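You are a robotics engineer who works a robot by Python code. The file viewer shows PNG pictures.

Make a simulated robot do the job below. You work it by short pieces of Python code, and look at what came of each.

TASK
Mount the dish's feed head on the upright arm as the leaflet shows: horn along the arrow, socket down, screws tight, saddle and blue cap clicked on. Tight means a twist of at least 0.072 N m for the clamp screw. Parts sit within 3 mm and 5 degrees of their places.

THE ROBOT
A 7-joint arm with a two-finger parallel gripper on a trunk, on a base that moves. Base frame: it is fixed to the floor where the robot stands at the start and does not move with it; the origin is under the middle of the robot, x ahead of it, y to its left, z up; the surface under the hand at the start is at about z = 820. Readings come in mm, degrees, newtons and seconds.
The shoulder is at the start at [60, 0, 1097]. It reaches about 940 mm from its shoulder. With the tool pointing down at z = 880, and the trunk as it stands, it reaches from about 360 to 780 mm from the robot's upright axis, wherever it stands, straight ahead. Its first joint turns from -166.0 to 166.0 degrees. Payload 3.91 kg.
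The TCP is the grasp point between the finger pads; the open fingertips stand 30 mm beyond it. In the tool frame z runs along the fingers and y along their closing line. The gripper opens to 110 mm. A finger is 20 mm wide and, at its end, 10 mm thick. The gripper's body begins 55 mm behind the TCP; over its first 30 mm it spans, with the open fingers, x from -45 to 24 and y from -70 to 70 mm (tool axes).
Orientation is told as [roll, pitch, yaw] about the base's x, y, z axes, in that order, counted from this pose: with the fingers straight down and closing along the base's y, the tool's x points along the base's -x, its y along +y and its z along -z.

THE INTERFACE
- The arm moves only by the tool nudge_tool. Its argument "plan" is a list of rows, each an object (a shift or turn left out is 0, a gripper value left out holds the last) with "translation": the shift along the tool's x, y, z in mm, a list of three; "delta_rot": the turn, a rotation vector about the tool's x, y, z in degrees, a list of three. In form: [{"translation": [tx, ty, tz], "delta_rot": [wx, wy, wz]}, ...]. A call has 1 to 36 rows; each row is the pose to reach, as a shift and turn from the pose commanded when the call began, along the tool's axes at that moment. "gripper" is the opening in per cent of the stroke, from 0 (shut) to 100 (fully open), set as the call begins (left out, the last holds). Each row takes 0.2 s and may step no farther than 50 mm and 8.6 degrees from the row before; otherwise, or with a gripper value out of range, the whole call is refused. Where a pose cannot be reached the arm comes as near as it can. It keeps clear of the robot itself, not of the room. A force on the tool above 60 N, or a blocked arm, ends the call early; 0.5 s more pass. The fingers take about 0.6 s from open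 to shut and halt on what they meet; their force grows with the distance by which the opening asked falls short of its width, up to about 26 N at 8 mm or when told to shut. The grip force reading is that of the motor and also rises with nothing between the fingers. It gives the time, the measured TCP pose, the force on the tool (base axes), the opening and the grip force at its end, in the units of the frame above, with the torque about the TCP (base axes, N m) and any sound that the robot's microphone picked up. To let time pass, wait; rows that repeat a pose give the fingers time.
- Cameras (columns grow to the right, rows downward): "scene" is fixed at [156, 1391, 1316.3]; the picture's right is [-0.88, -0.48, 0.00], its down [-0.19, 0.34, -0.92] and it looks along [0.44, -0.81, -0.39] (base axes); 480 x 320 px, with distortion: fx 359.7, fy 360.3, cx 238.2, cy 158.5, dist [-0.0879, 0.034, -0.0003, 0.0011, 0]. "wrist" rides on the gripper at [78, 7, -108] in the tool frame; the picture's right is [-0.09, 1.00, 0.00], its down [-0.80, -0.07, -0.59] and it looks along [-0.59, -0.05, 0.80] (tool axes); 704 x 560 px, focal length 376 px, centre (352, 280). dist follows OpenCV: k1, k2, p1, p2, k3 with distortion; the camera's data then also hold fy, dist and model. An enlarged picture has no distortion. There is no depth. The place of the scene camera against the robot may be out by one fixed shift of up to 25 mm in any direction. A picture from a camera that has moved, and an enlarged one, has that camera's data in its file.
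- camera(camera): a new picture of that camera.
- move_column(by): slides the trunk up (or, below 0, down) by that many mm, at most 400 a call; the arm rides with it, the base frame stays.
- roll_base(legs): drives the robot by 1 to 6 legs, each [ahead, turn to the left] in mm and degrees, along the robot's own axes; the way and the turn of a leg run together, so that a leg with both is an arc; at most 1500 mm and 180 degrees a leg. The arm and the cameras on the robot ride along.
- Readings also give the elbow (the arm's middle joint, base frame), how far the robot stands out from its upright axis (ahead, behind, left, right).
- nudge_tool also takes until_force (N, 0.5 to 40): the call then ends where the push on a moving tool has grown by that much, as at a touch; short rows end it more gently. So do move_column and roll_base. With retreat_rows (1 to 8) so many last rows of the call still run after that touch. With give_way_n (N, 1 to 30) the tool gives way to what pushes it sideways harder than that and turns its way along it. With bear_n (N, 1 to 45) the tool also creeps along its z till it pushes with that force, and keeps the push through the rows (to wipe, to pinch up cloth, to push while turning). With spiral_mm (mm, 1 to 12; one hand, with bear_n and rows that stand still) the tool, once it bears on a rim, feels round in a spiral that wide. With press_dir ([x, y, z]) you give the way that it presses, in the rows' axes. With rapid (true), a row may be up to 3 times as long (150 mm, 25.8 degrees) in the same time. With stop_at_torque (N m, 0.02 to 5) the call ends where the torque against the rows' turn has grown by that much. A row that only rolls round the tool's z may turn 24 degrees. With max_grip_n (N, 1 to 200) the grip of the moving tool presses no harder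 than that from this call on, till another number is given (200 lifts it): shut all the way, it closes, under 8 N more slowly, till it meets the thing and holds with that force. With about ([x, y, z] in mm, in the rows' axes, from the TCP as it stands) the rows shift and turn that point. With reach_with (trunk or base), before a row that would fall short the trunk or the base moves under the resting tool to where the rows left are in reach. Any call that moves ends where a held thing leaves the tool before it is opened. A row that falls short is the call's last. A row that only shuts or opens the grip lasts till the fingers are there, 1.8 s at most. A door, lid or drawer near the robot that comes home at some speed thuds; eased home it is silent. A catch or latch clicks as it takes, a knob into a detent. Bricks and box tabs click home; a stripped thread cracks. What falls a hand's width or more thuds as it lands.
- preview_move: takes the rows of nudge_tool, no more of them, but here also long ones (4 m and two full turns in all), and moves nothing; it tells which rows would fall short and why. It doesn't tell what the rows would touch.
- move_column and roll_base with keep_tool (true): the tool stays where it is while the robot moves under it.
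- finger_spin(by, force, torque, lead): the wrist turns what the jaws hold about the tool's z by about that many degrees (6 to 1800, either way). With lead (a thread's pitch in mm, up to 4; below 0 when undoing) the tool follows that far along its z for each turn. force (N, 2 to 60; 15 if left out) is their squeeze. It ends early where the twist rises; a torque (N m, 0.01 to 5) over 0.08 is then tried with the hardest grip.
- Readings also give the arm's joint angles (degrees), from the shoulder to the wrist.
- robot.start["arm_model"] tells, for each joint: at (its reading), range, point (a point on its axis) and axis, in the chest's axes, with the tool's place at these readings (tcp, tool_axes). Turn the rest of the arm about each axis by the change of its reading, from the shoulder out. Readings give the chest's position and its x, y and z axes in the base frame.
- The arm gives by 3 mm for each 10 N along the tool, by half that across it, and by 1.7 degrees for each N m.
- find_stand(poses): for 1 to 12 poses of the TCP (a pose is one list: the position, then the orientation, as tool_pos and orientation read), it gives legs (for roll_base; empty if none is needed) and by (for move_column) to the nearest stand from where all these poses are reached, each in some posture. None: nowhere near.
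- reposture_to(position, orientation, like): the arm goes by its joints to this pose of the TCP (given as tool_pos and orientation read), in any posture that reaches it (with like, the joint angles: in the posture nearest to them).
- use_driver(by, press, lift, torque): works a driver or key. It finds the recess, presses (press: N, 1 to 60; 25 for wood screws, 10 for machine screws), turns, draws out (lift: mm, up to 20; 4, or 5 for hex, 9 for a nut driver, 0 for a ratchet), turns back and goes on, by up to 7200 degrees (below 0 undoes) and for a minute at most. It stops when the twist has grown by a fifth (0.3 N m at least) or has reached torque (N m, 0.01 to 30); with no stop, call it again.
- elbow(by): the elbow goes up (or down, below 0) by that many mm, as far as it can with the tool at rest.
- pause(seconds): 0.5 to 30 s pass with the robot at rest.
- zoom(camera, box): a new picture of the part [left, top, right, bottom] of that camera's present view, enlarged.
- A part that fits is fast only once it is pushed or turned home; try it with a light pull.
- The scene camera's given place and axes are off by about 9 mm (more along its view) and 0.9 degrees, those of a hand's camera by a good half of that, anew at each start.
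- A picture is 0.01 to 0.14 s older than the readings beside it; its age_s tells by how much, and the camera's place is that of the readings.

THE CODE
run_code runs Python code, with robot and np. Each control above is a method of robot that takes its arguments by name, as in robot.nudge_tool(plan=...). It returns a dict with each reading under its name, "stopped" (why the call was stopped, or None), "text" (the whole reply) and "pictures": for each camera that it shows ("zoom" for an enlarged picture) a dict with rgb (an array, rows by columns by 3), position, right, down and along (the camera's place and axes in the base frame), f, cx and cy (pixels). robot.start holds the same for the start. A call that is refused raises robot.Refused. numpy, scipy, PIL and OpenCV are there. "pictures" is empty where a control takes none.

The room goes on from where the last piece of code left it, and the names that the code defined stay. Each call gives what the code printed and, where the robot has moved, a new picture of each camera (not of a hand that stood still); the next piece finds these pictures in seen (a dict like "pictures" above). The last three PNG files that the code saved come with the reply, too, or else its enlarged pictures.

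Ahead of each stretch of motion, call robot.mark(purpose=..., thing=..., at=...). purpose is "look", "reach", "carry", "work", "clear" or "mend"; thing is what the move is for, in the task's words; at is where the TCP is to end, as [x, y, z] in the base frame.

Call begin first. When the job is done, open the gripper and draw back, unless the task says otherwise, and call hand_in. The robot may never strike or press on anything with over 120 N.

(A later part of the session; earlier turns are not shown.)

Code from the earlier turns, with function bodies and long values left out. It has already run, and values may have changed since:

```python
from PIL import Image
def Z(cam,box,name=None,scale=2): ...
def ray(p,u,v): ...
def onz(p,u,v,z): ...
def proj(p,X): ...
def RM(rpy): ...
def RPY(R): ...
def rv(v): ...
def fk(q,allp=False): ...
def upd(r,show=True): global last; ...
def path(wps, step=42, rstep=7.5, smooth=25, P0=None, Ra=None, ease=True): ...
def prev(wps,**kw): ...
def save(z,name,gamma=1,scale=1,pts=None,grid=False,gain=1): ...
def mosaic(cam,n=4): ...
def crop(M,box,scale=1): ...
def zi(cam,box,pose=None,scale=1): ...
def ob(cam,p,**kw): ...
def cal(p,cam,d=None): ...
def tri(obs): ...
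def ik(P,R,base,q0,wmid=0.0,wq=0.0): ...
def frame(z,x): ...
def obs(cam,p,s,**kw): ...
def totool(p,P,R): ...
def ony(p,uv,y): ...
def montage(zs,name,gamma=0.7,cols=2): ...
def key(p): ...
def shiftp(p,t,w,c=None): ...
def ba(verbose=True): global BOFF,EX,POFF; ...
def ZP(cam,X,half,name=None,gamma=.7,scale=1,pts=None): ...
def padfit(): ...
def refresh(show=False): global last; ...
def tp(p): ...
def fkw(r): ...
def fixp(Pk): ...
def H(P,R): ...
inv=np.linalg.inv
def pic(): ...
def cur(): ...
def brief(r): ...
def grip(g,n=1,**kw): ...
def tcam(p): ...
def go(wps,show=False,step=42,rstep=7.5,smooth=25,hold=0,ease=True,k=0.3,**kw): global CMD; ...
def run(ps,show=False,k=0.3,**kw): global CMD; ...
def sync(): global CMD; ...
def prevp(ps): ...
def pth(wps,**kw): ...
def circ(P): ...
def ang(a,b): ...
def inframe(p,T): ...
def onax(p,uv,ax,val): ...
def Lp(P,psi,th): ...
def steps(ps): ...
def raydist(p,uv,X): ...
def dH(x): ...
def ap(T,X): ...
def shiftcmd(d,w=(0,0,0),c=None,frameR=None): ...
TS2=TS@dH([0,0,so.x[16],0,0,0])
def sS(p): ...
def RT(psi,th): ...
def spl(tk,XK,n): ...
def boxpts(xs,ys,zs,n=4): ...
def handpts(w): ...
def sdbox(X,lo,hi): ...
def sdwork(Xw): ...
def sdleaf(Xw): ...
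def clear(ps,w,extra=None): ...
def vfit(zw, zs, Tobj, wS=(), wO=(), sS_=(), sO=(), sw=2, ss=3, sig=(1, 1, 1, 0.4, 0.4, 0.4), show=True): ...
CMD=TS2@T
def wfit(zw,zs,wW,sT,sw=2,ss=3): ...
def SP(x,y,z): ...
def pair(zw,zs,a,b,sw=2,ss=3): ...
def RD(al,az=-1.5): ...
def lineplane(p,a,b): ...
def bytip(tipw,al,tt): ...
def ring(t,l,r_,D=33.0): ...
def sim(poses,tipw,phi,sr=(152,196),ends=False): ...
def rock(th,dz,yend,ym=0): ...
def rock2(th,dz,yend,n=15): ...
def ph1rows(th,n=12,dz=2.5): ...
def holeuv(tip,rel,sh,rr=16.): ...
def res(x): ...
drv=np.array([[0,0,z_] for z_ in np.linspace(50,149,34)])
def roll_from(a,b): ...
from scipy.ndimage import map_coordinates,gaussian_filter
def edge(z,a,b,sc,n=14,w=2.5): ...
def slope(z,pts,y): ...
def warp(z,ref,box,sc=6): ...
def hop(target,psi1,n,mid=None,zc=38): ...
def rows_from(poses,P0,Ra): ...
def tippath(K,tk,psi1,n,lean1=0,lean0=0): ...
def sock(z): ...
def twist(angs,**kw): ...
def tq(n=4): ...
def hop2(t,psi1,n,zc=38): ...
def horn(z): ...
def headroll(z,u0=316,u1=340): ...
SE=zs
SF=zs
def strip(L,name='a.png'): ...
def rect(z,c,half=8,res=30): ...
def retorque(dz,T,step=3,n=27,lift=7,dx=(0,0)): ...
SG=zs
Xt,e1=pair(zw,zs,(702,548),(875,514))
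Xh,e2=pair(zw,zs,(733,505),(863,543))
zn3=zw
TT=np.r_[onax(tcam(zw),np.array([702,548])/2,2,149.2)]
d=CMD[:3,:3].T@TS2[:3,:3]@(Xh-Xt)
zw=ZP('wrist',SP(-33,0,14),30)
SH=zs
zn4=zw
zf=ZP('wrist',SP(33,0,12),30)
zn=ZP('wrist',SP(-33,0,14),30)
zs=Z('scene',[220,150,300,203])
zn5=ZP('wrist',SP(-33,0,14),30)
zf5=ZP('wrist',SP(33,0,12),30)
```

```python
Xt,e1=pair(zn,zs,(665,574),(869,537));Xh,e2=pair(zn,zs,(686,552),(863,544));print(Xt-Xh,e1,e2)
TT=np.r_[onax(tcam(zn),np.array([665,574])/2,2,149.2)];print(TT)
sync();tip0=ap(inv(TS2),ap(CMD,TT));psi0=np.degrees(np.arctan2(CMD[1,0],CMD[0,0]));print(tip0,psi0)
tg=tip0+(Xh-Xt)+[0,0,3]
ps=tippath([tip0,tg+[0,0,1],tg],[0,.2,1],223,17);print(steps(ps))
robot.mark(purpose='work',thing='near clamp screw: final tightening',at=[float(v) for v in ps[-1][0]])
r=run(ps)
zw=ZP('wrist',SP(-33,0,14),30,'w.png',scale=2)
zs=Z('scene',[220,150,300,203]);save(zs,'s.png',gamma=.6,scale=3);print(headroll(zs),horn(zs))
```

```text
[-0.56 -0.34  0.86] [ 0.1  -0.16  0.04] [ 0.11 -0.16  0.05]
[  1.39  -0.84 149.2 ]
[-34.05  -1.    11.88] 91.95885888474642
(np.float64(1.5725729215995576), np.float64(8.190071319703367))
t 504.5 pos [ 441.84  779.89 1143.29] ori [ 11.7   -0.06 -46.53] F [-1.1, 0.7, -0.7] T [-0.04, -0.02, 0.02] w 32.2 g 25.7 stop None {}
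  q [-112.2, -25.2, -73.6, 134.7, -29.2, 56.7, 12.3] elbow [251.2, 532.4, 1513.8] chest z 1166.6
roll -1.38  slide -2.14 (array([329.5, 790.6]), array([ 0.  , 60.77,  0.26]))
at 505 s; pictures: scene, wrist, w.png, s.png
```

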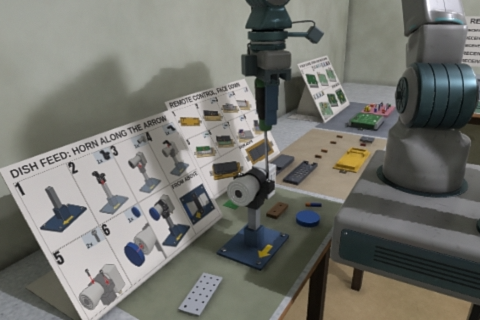

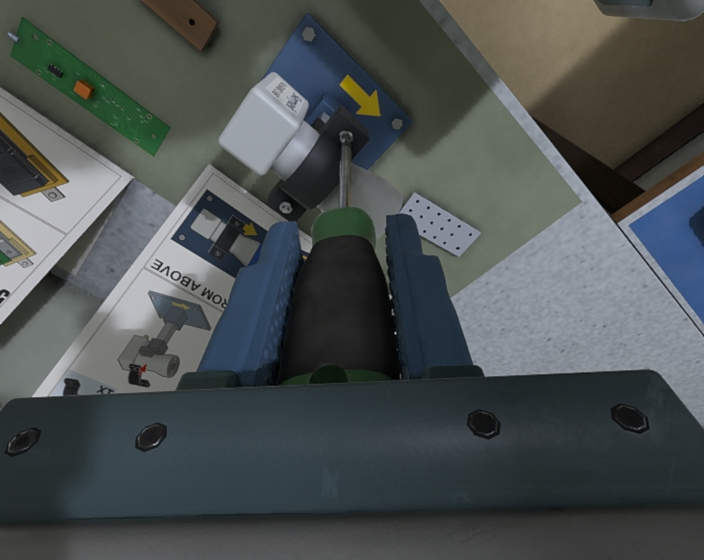

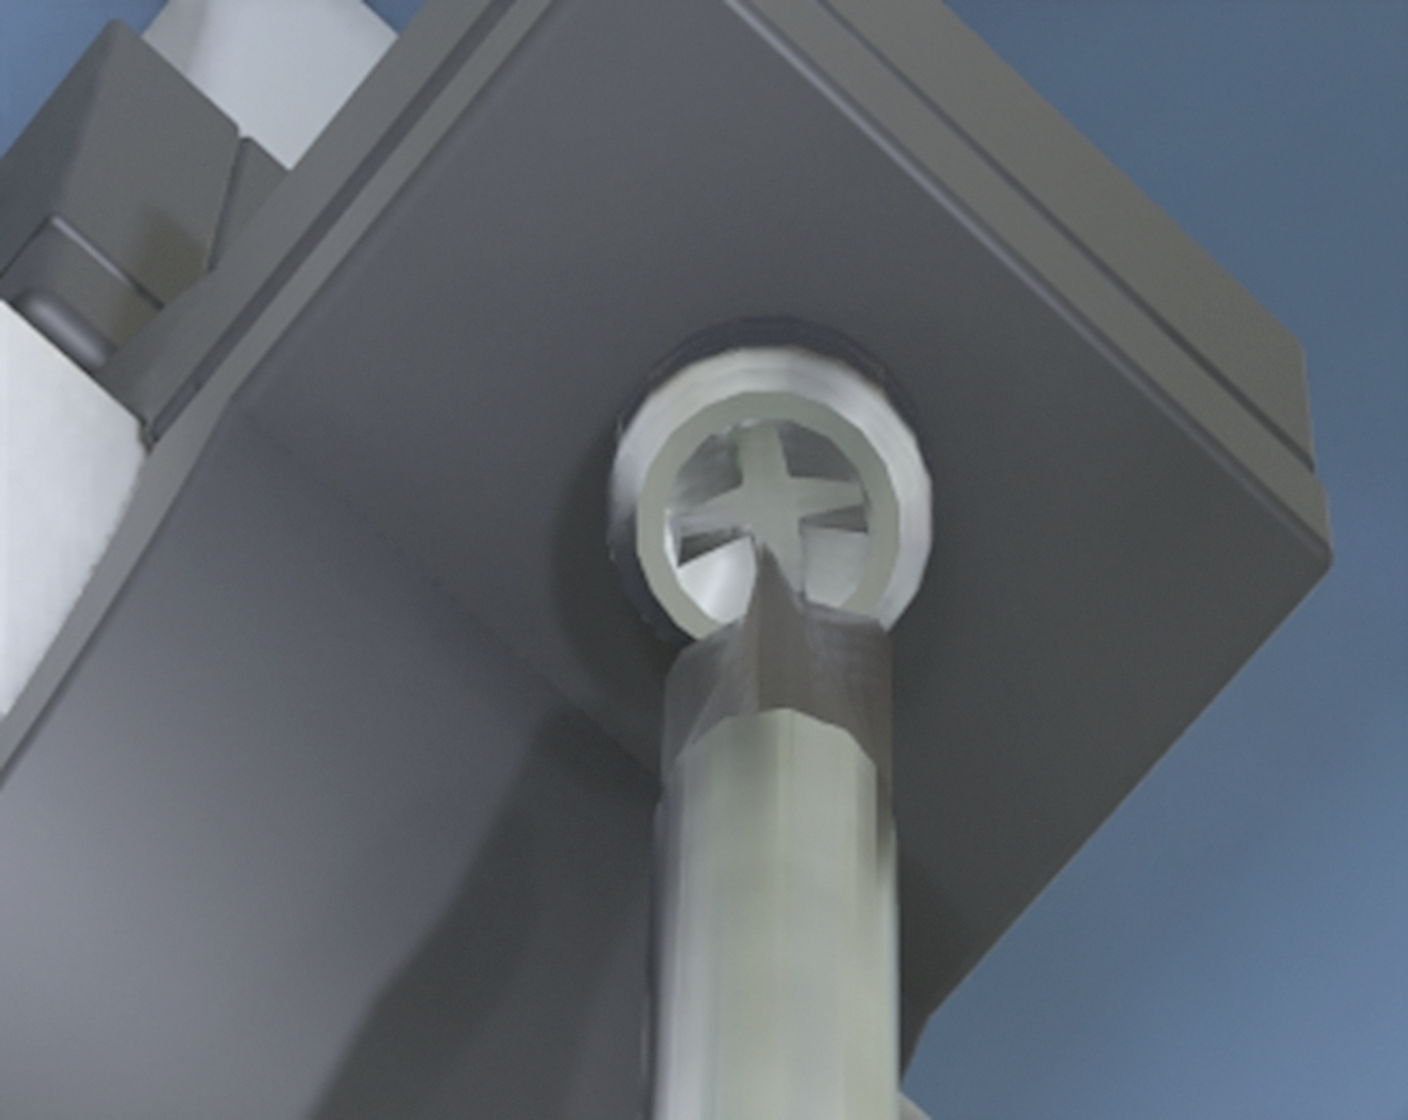

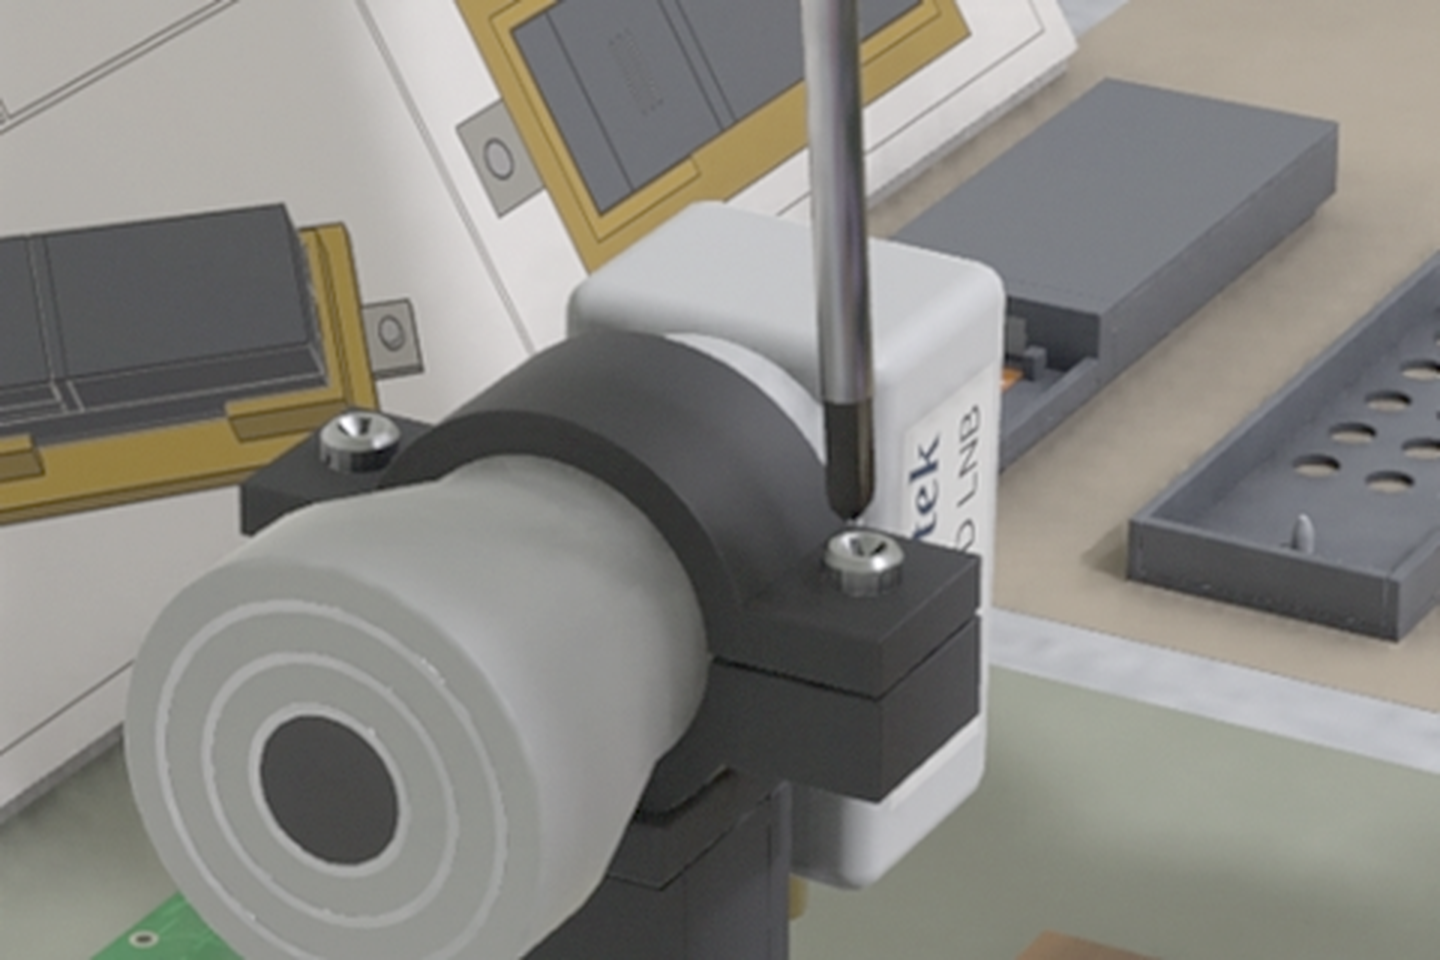

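```python
Xt,e1=pair(zw,zs,(779,634),(852,518));Xh,e2=pair(zw,zs,(768,522),(863,544));print(Xt-Xh,e1,e2);zn6=zw;SI=zs
TT=np.r_[onax(tcam(zw),np.array([779,634])/2,2,149.2)];print(TT)
sync();d=CMD[:3,:3].T@TS2[:3,:3]@(Xh-Xt);print(d)
def yaw(): R_=cur()[1];return np.degrees(np.arctan2(R_[1,0],R_[0,0]))
def staged(d,Ts,budget,step=4.5,lift=9):
    tot=0;first=True;Ts=list(Ts)
    while Ts and budget-tot>8:
        y0=yaw();base=[float(d[0]),float(d[1]),float(d[2]+3)] if first else [0,0,1.]
        rows=[dict(translation=[base[0],base[1],base[2]*t],delta_rot=[0,0,0]) for t in ((.3,.7,1,1) if first else ())]
        n=int(min(36-len(rows),(budget-tot)/step));rows+=[dict(translation=base,delta_rot=[0,0,float(step*i)]) for i in range(1,n+1)]
        r=upd(robot.nudge_tool(plan=rows,about=[float(v) for v in TT],bear_n=10,stop_at_torque=Ts[0]),False)
        a=(y0-yaw()+90)%360-90;tot+=a;first=False
        print('T',Ts[0],'turned %.1f'%a,r['t'],r['force'],r['ft_torque'],r['stopped'],[ (k,v) for k,v in r.items() if 'sound' in k or 'hear' in k])
        if r['stopped']: Ts.pop(0)
    rows=[dict(translation=[0,0,-float(lift*t)],delta_rot=[0,0,-a]) for t,a in ((.4,2),(1,4))]
    r2=upd(robot.nudge_tool(plan=rows,about=[float(v) for v in TT]),False);brief(r2);sync();print(r2['joint angles'])
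staged(d,[.08,.11,.14],230)
zw=ZP('wrist',SP(-33,0,14),30)
zs=Z('scene',[220,150,300,203]);save(zs,'s.png',gamma=.6,scale=3);print(headroll(zs),horn(zs))
Image.fromarray(np.hstack([rect(zn6,[-33,0,12]),rect(zw,[-33,0,12]),rect(ZP('wrist',SP(33,0,12),30),[33,0,12])])).save('a.png')
```

```text
[0.94 1.45 3.68] [ 0.07 -0.17 -0.02] [ 0.15 -0.4  -0.04]
[  1.36  -0.95 149.2 ]
[ 1.68 -0.31  3.69]
T 0.08 turned 125.3 512.9 [-0.1, 0.0, 0.3] [-0.04, 0.06, 0.01] stopped in row 34: the torque grew by the amount asked; the commanded pose is now the measured one []
T 0.11 turned 7.0 514.0 [0.8, -0.7, -0.4] [-0.03, 0.04, 0.0] stopped in row 4: the torque grew by the amount asked; the commanded pose is now the measured one []
T 0.14 turned 17.2 515.9 [0.5, -0.6, 0.2] [-0.01, 0.03, 0.04] stopped in row 5: the torque grew by the amount asked; the commanded pose is now the measured one []
t 517.0 pos [ 442.36  774.79 1146.48] ori [ 12.3   -0.6  168.05] F [-0.5, 0.8, -0.9] T [0.03, 0.02, -0.01] w 32.2 g 25.8 stop None {}
[-75.0, -7.0, -48.3, 134.4, -6.7, 51.1, 131.4]
roll -4.62  slide -2.79 (array([336. , 787.8]), array([ 0.  , 59.44, -0.01]))
at 517 s; pictures: scene, wrist, s.png, a.png
```

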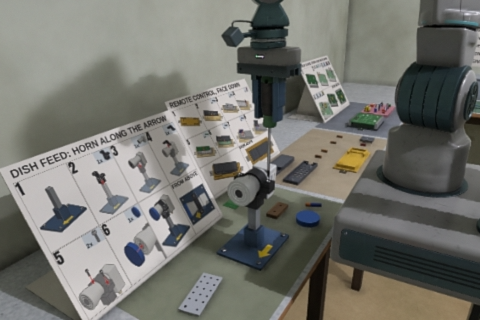

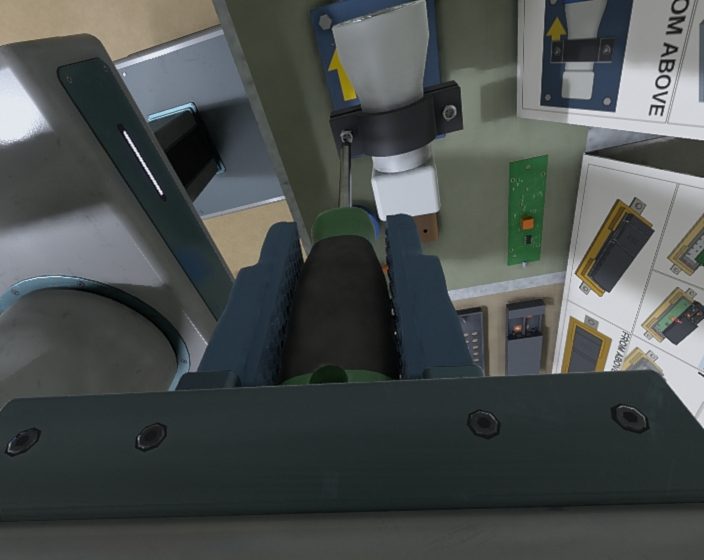

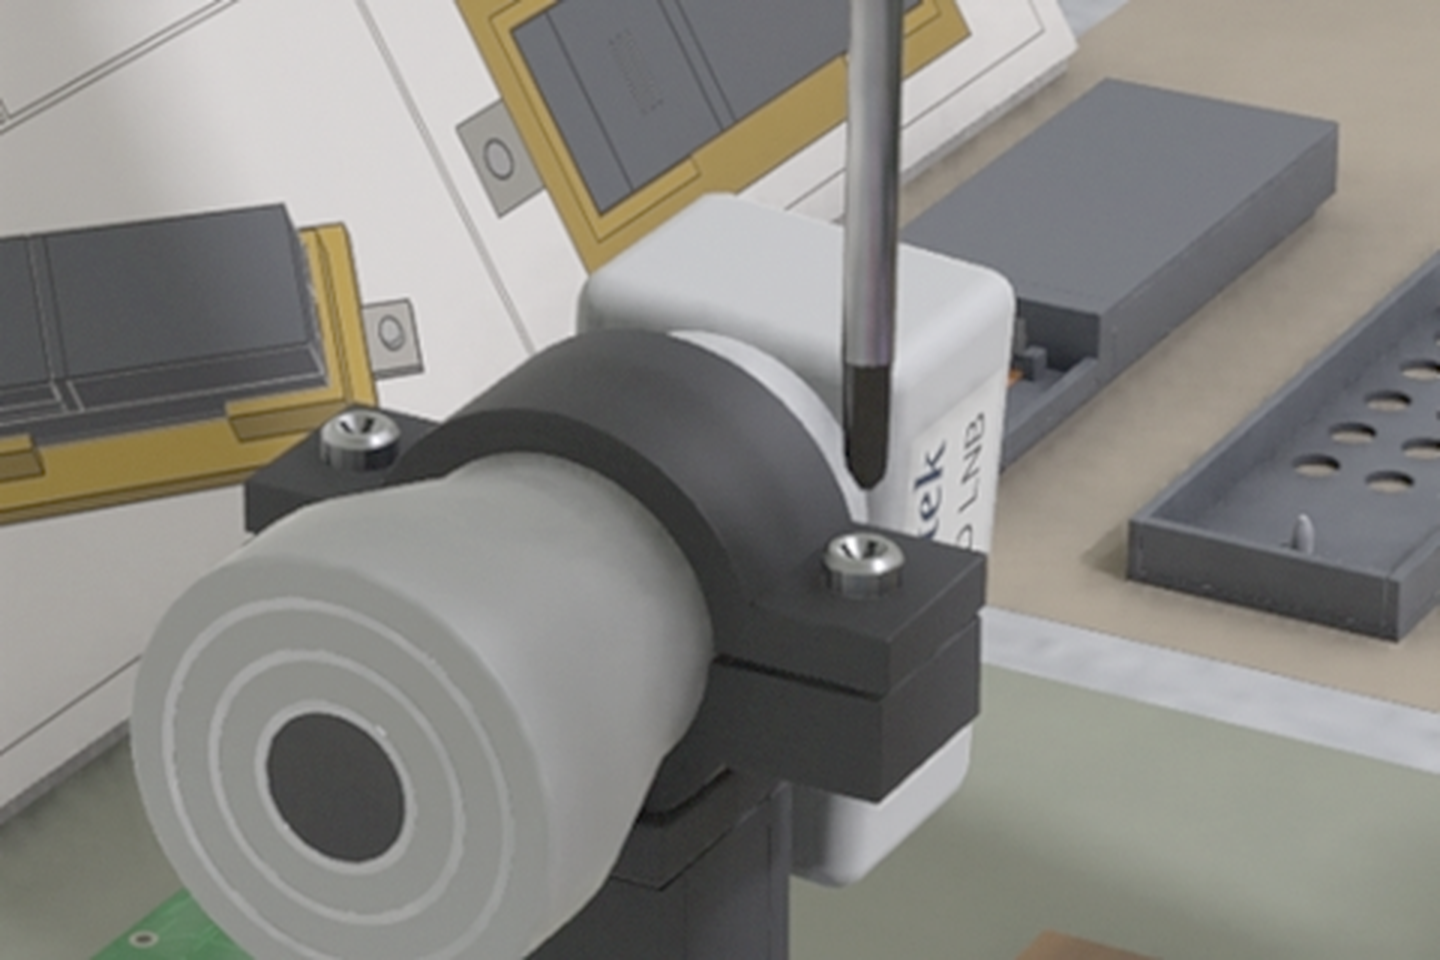

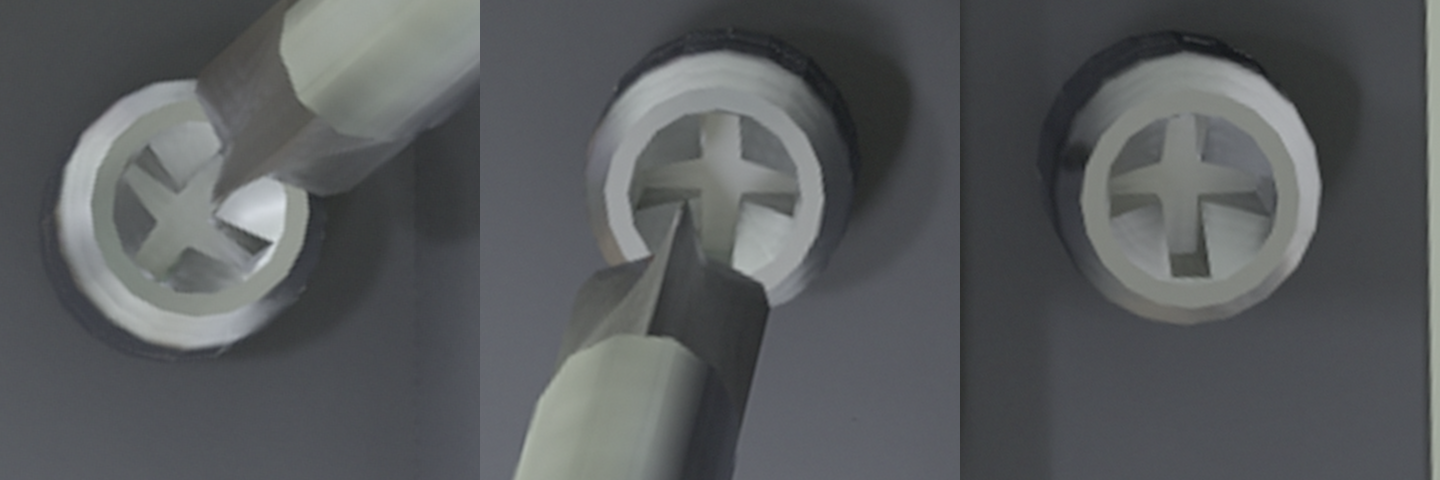

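```python
SJ=zs;zn7=zw
def both(): return ZP('wrist',SP(-33,0,13),30),ZP('wrist',SP(33,0,13),30)
b1=both();z1=Z('scene',[220,150,300,203]);print(headroll(z1),horn(z1))
r=upd(robot.pause(seconds=1),False);print(r['t'])
b2=both();zs=Z('scene',[220,150,300,203]);print(headroll(zs),horn(zs))
Image.fromarray(np.vstack([np.hstack([rect(z_,[-33,0,12],res=25) for z_ in (zn7,b1[0],b2[0])]),np.hstack([rect(z_,[33,0,12],res=25) for z_ in (zf5,b1[1],b2[1])])])).save('w.png')
strip([SE,SG,SI,SJ,zs])
zc=ZP('wrist',SP(0,0,8),85,'c.png',scale=2,gamma=.6)
```

```text
roll -4.63  slide -2.78 (array([336. , 787.8]), array([ 0.  , 59.44, -0.01]))
518.0
roll -4.64  slide -2.78 (array([336. , 787.8]), array([ 0.  , 59.43, -0.  ]))
at 518 s; pictures: scene, wrist, w.png, a.png, c.png
```

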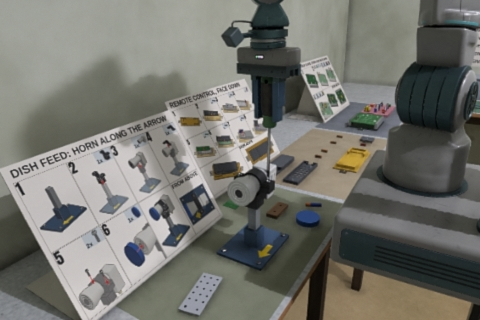

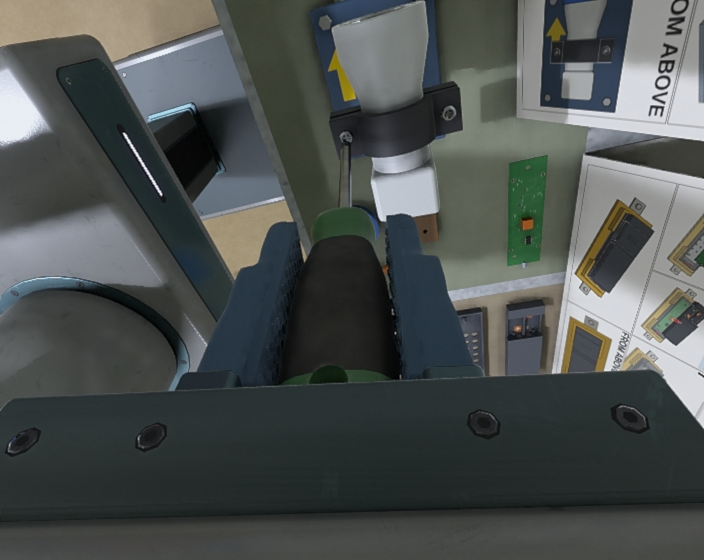

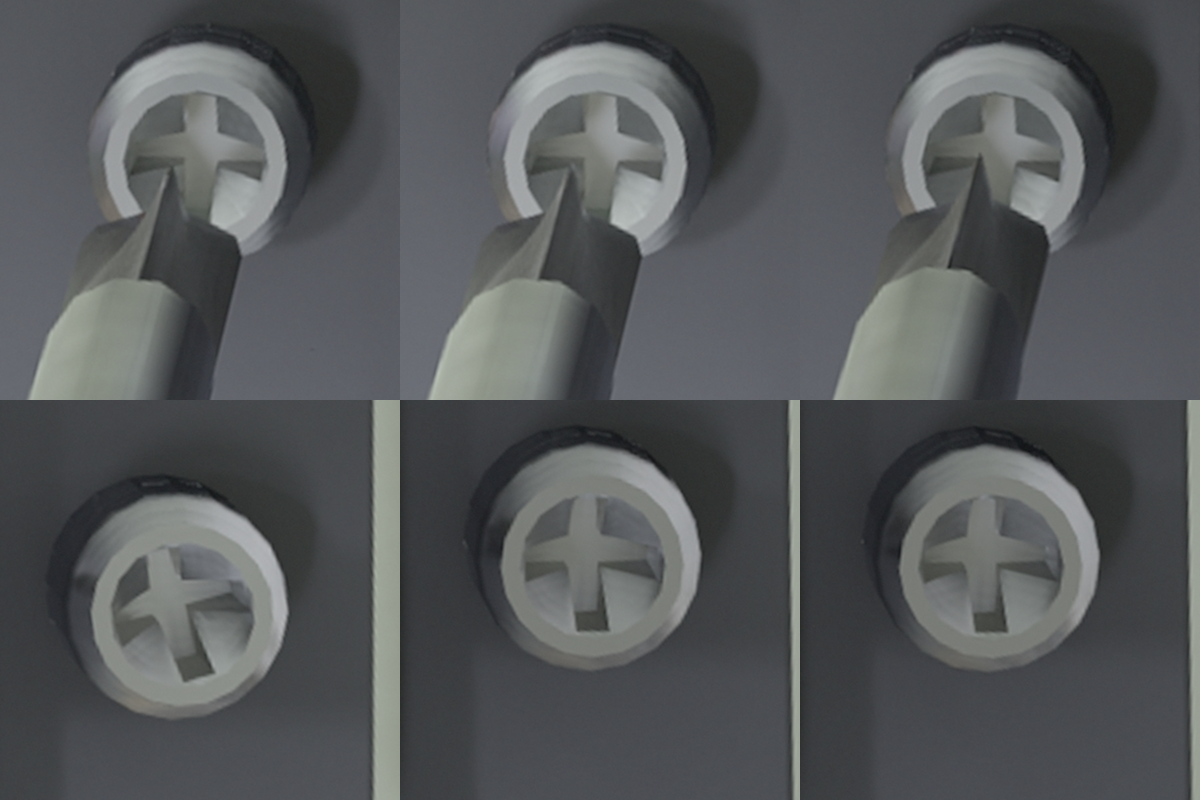

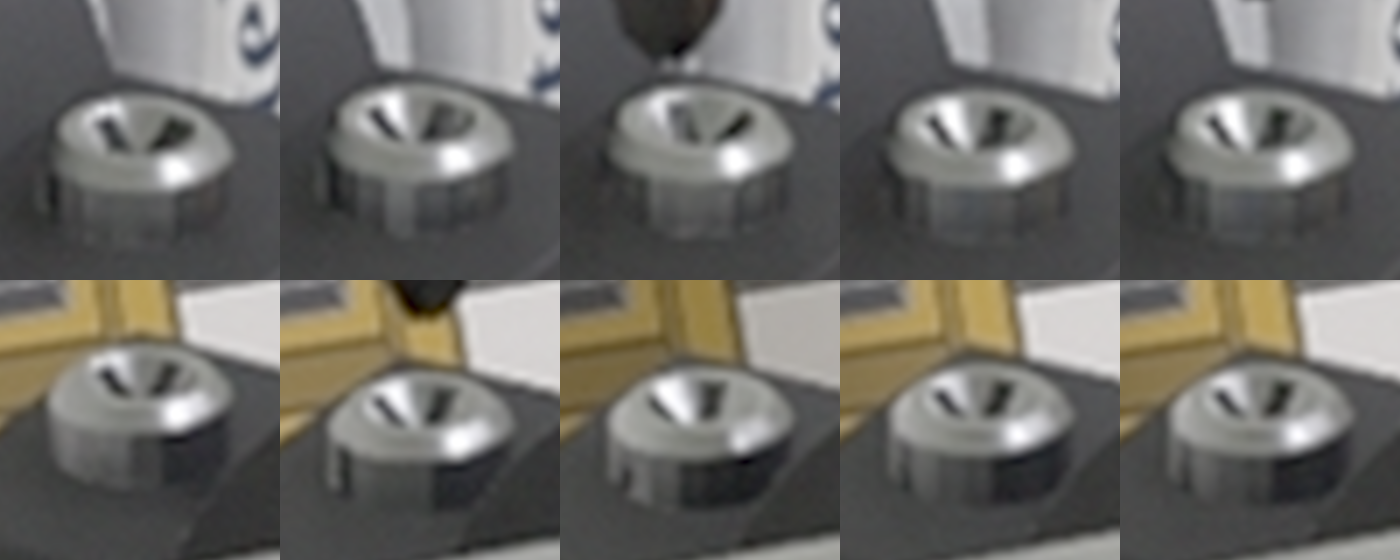

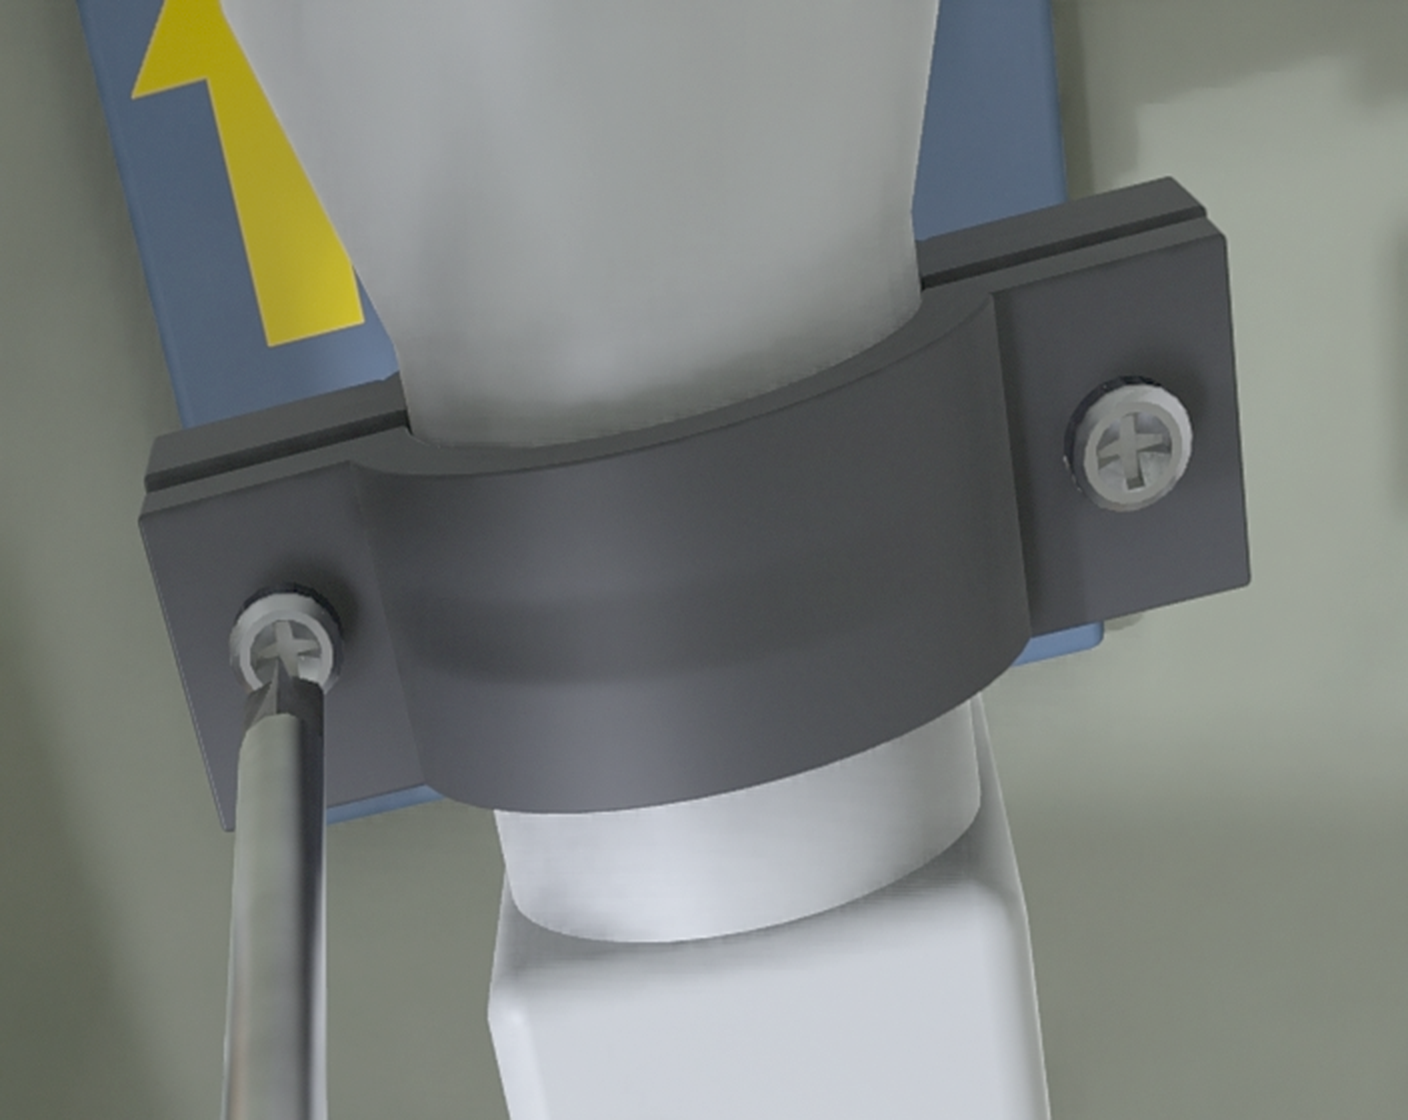

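```python
def headv(z,u0,v0):
    im=z['rgb'].astype(float).mean(2);vs=np.arange(v0,v0+17,.05);out=[]
    for du in np.arange(-7,3,1.):
        sag=5.2*(1-np.sqrt(1-(du/13)**2))
        pr=np.log(np.maximum(map_coordinates(gaussian_filter(im,.5),[vs-sag,np.full_like(vs,u0+du)],order=3),1)+30);out.append(-np.gradient(pr))
    g=np.mean(out,0);i=g.argmax();m=(abs(vs-vs[i])<1.5)&(g>.5*g[i]);return (vs[m]*g[m]).sum()/g[m].sum()
for n_ in ['SA','SB','SC','SD','SE','SF','SG','SH','SI','SJ']:
    z_=globals()[n_];print(n_,'near %.2f far %.2f'%(headv(z_,287,178)*.372,headv(z_,119.5,141)*.385))
```

```text
SA near 70.58 far 56.37
SB near 69.35 far 56.35
SC near 72.36 far 56.37
SD near 71.36 far 56.37
SE near 71.37 far 56.35
SF near 70.80 far 57.91
SG near 70.80 far 57.91
SH near 70.87 far 57.77
SI near 70.84 far 57.78
SJ near 71.12 far 57.57
at 518 s; pictures: none, as the robot has not moved
```

```python
sync();tip0=ap(inv(TS2),ap(CMD,TT));psi0=yaw();print(tip0,psi0)
ps=tippath([tip0,[-38,-18,27],[-38,-66,24],[-18,-84,-10],[-2,-82,-85],[0,-75,-118]],[0,1.5,3.5,5.5,8.5,11],86.7,13)
print(steps(ps));a=clear(ps,33,drv);print(np.round(a[:,0]));pr=prevp(ps)
if 'every row is in reach' in pr['text']:
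    robot.mark(purpose='mend',thing='feed head: slide it back to the middle of the saddle',at=[float(v) for v in ps[-1][0]])
    r=run(ps);print(ap(inv(TS2),cur()[0]))
    zs=Z('scene',[220,150,300,203]);save(zs,'s.png',gamma=.6,scale=3);print(horn(zs))
```

```text
[-33.46   0.9   18.2 ] 77.70270341043737
(np.float64(23.838314304059704), np.float64(0.7497747157969027))
clearance work/leaflet/table [  8.35 129.65  40.87] [12 12 12]
[16. 15. 15. 17. 21. 26. 27. 27. 26. 17. 13. 11.  8.]
13 every row is in reach
t 521.1 pos [ 471.04  695.5  1009.51] ori [ 12.28  -0.32 176.69] F [-0.2, 0.1, 0.0] T [0.0, -0.02, -0.01] w 32.2 g 26.6 stop None {}
  q [-51.5, 22.0, -48.1, 141.4, 35.3, 28.4, 65.1] elbow [295.2, 772.7, 1509.0] chest z 1166.3
[  1.6  -77.83  30.84]
(array([336. , 787.8]), array([ 0.  , 59.44, -0.  ]))
at 521 s; pictures: scene, wrist, s.png
```

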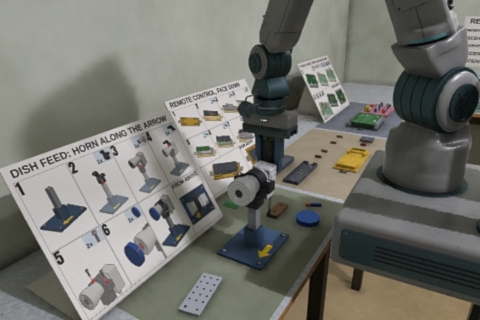

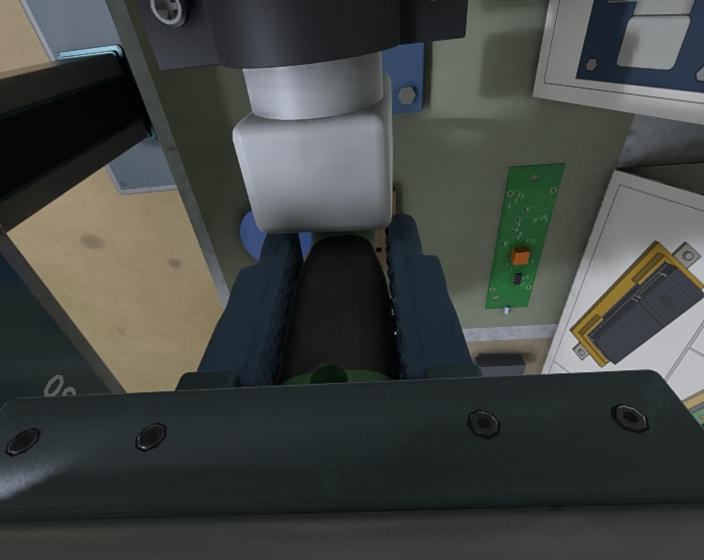

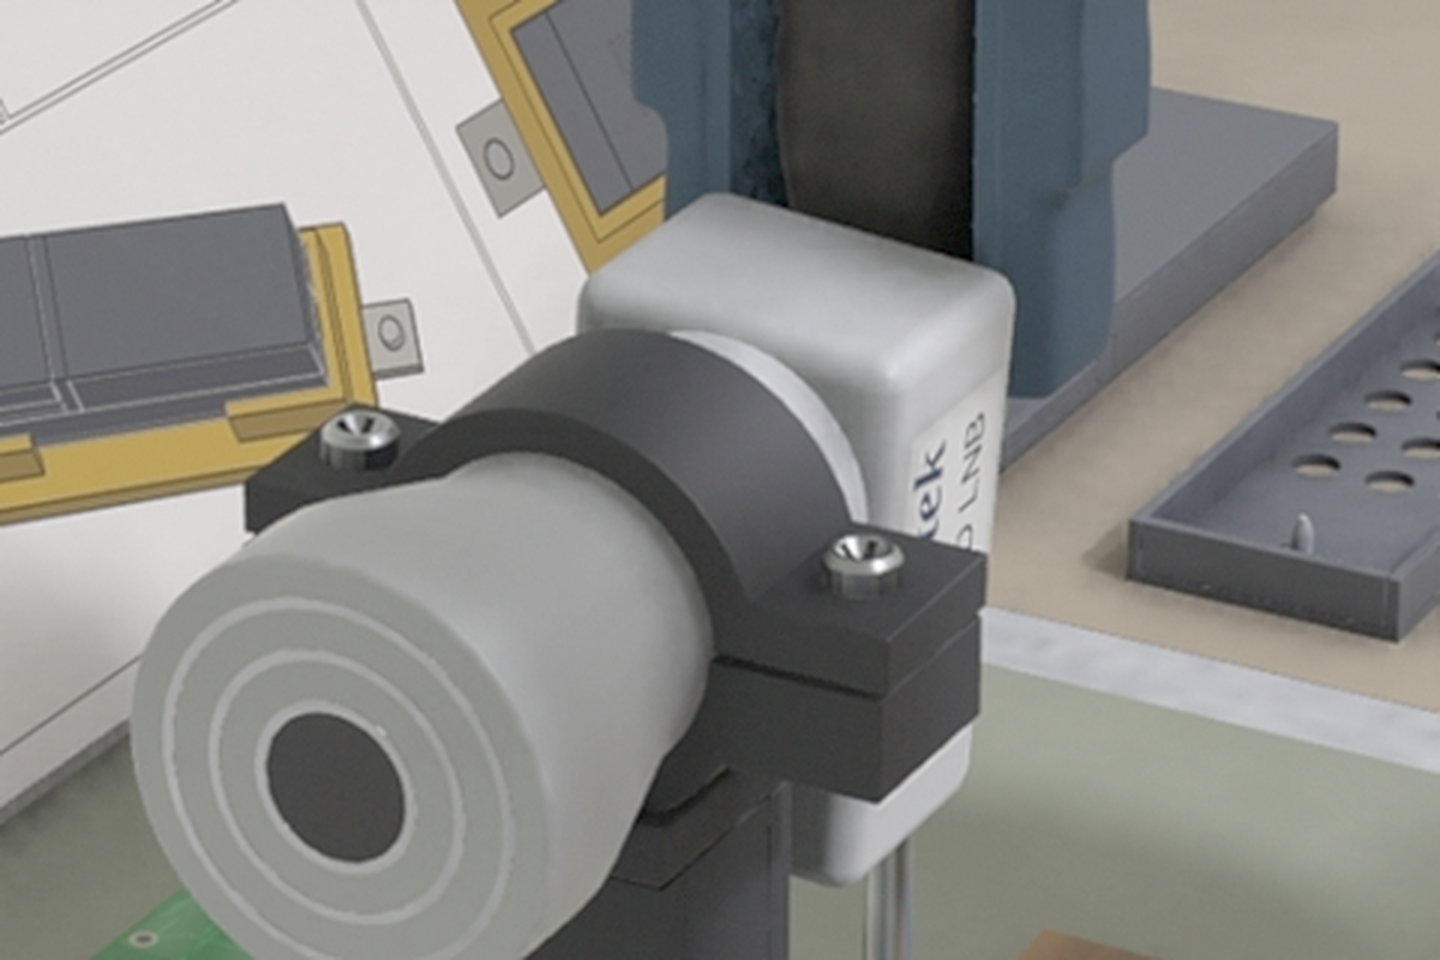

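```python
ps=[(CMD[:3,3]+TS2[:3,1]*s_-TS2[:3,0]*min(4,s_*1.2),CMD[:3,:3].copy()) for s_ in np.r_[2.5,4.5,6,7.2,8.2,9,np.linspace(9.5,11.5,14)]]
r=run(ps,until_force=20,k=0);print(ap(inv(TS2),cur()[0]))
zs=Z('scene',[220,150,300,203]);save(zs,'s.png',gamma=.6,scale=3);print(horn(zs),headroll(zs))
```

```text
t 525.2 pos [ 468.83  703.21 1009.08] ori [ 12.48  -0.26 176.68] F [0.6, -12.9, 0.5] T [-0.16, -0.02, 0.08] w 32.2 g 26.4 stop None {}
  q [-53.8, 21.7, -48.5, 142.1, 34.8, 27.8, 67.3] elbow [291.3, 775.6, 1507.7] chest z 1164.5
[ -1.05 -70.26  30.42]
(array([327.1, 792.9]), array([ 0.  , 61.26,  0.21])) roll -4.61  slide -2.65
at 525 s; pictures: scene, wrist, s.png
```

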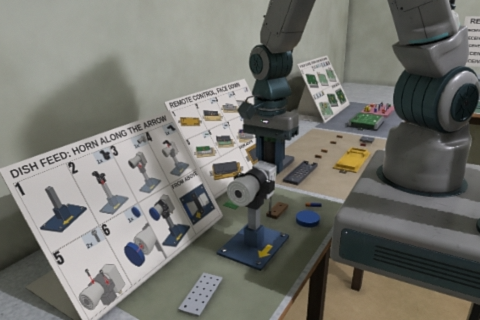

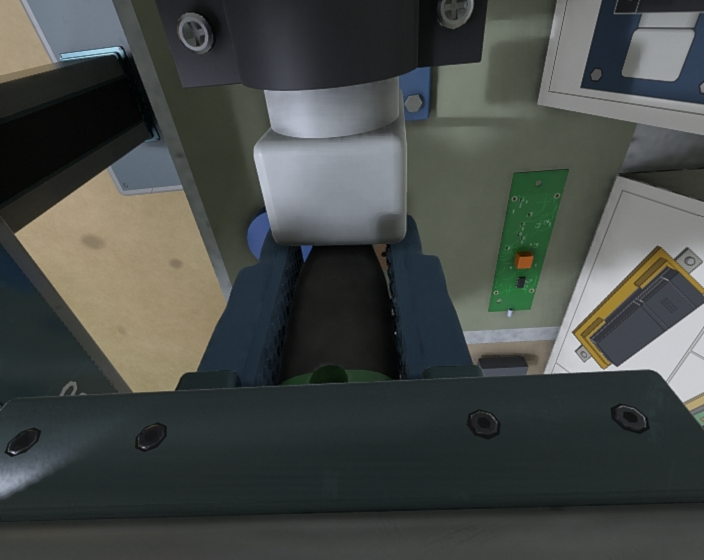

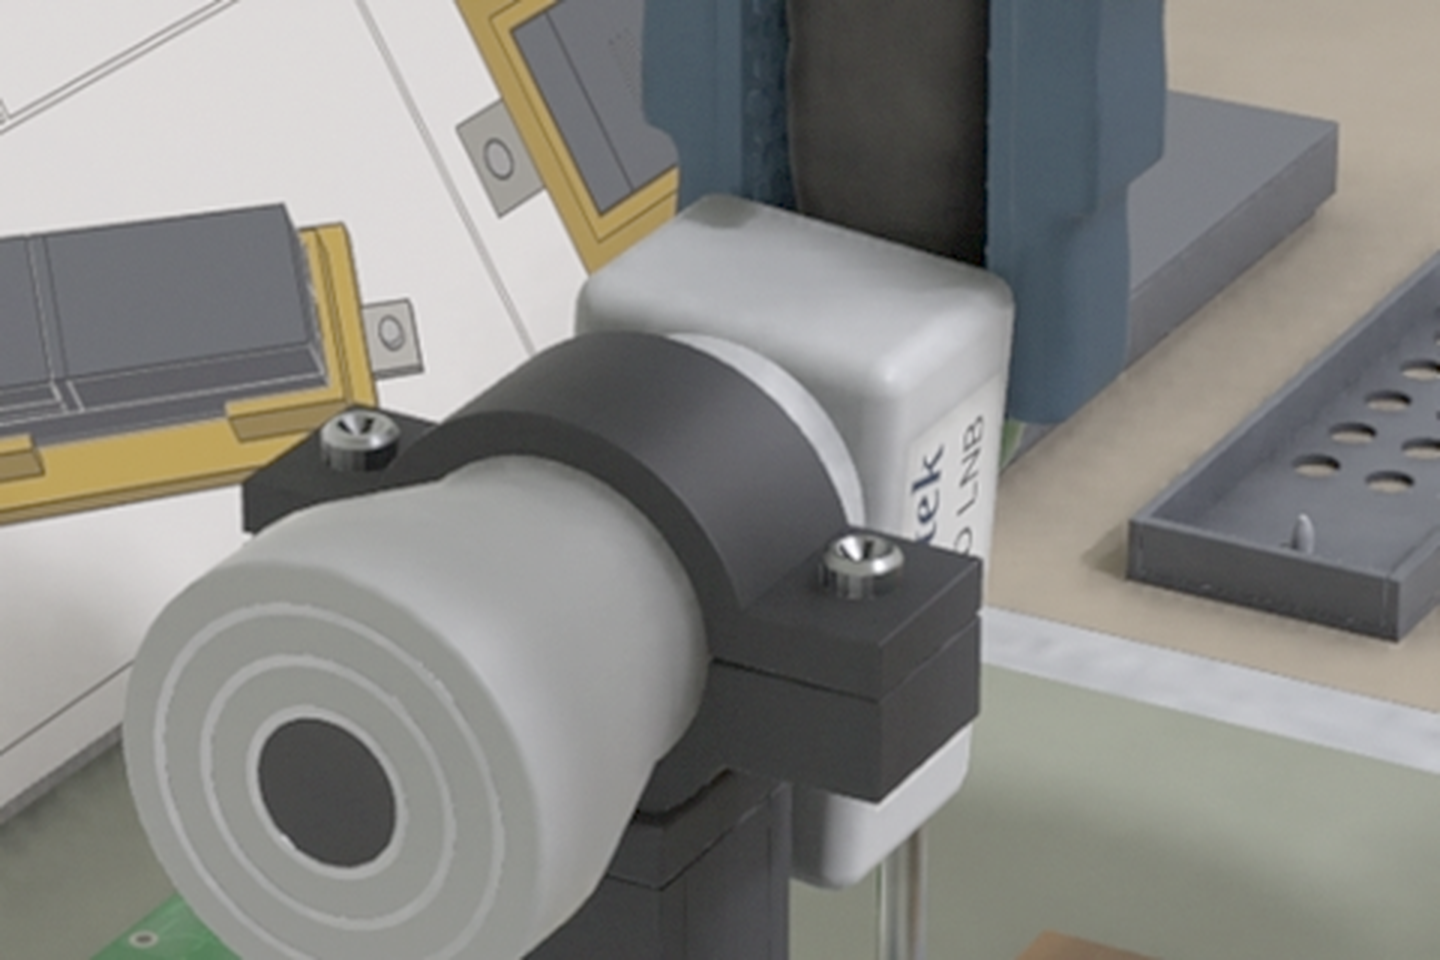

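```python
ps=[(CMD[:3,3]+TS2[:3,1]*s_,CMD[:3,:3].copy()) for s_ in np.r_[.7,1.2,np.linspace(1.5,4.0,28)]]
r=run(ps,until_force=13,k=0);print(ap(inv(TS2),cur()[0]))
zs=Z('scene',[220,150,300,203]);save(zs,'s.png',gamma=.6,scale=3);print(horn(zs),headroll(zs))
def heads(z_): return 'near %.2f far %.2f'%(headv(z_,287,178)*.372,headv(z_,119.5,141)*.385)
print(heads(zs))
```

```text
t 531.4 pos [ 468.33  706.46 1009.46] ori [ 12.76  -0.17 176.73] F [-0.1, -17.3, -0.1] T [-0.2, -0.04, 0.07] w 32.2 g 26.3 stop None {}
  q [-54.3, 21.8, -48.5, 142.0, 34.7, 27.8, 68.0] elbow [288.4, 774.8, 1510.5] chest z 1166.0
[ -1.73 -67.05  30.79]
(array([316.2, 801.5]), array([ 0.  , 63.49,  0.18])) roll -4.69  slide -0.45
near 71.15 far 57.59
at 531 s; pictures: scene, wrist, s.png
```

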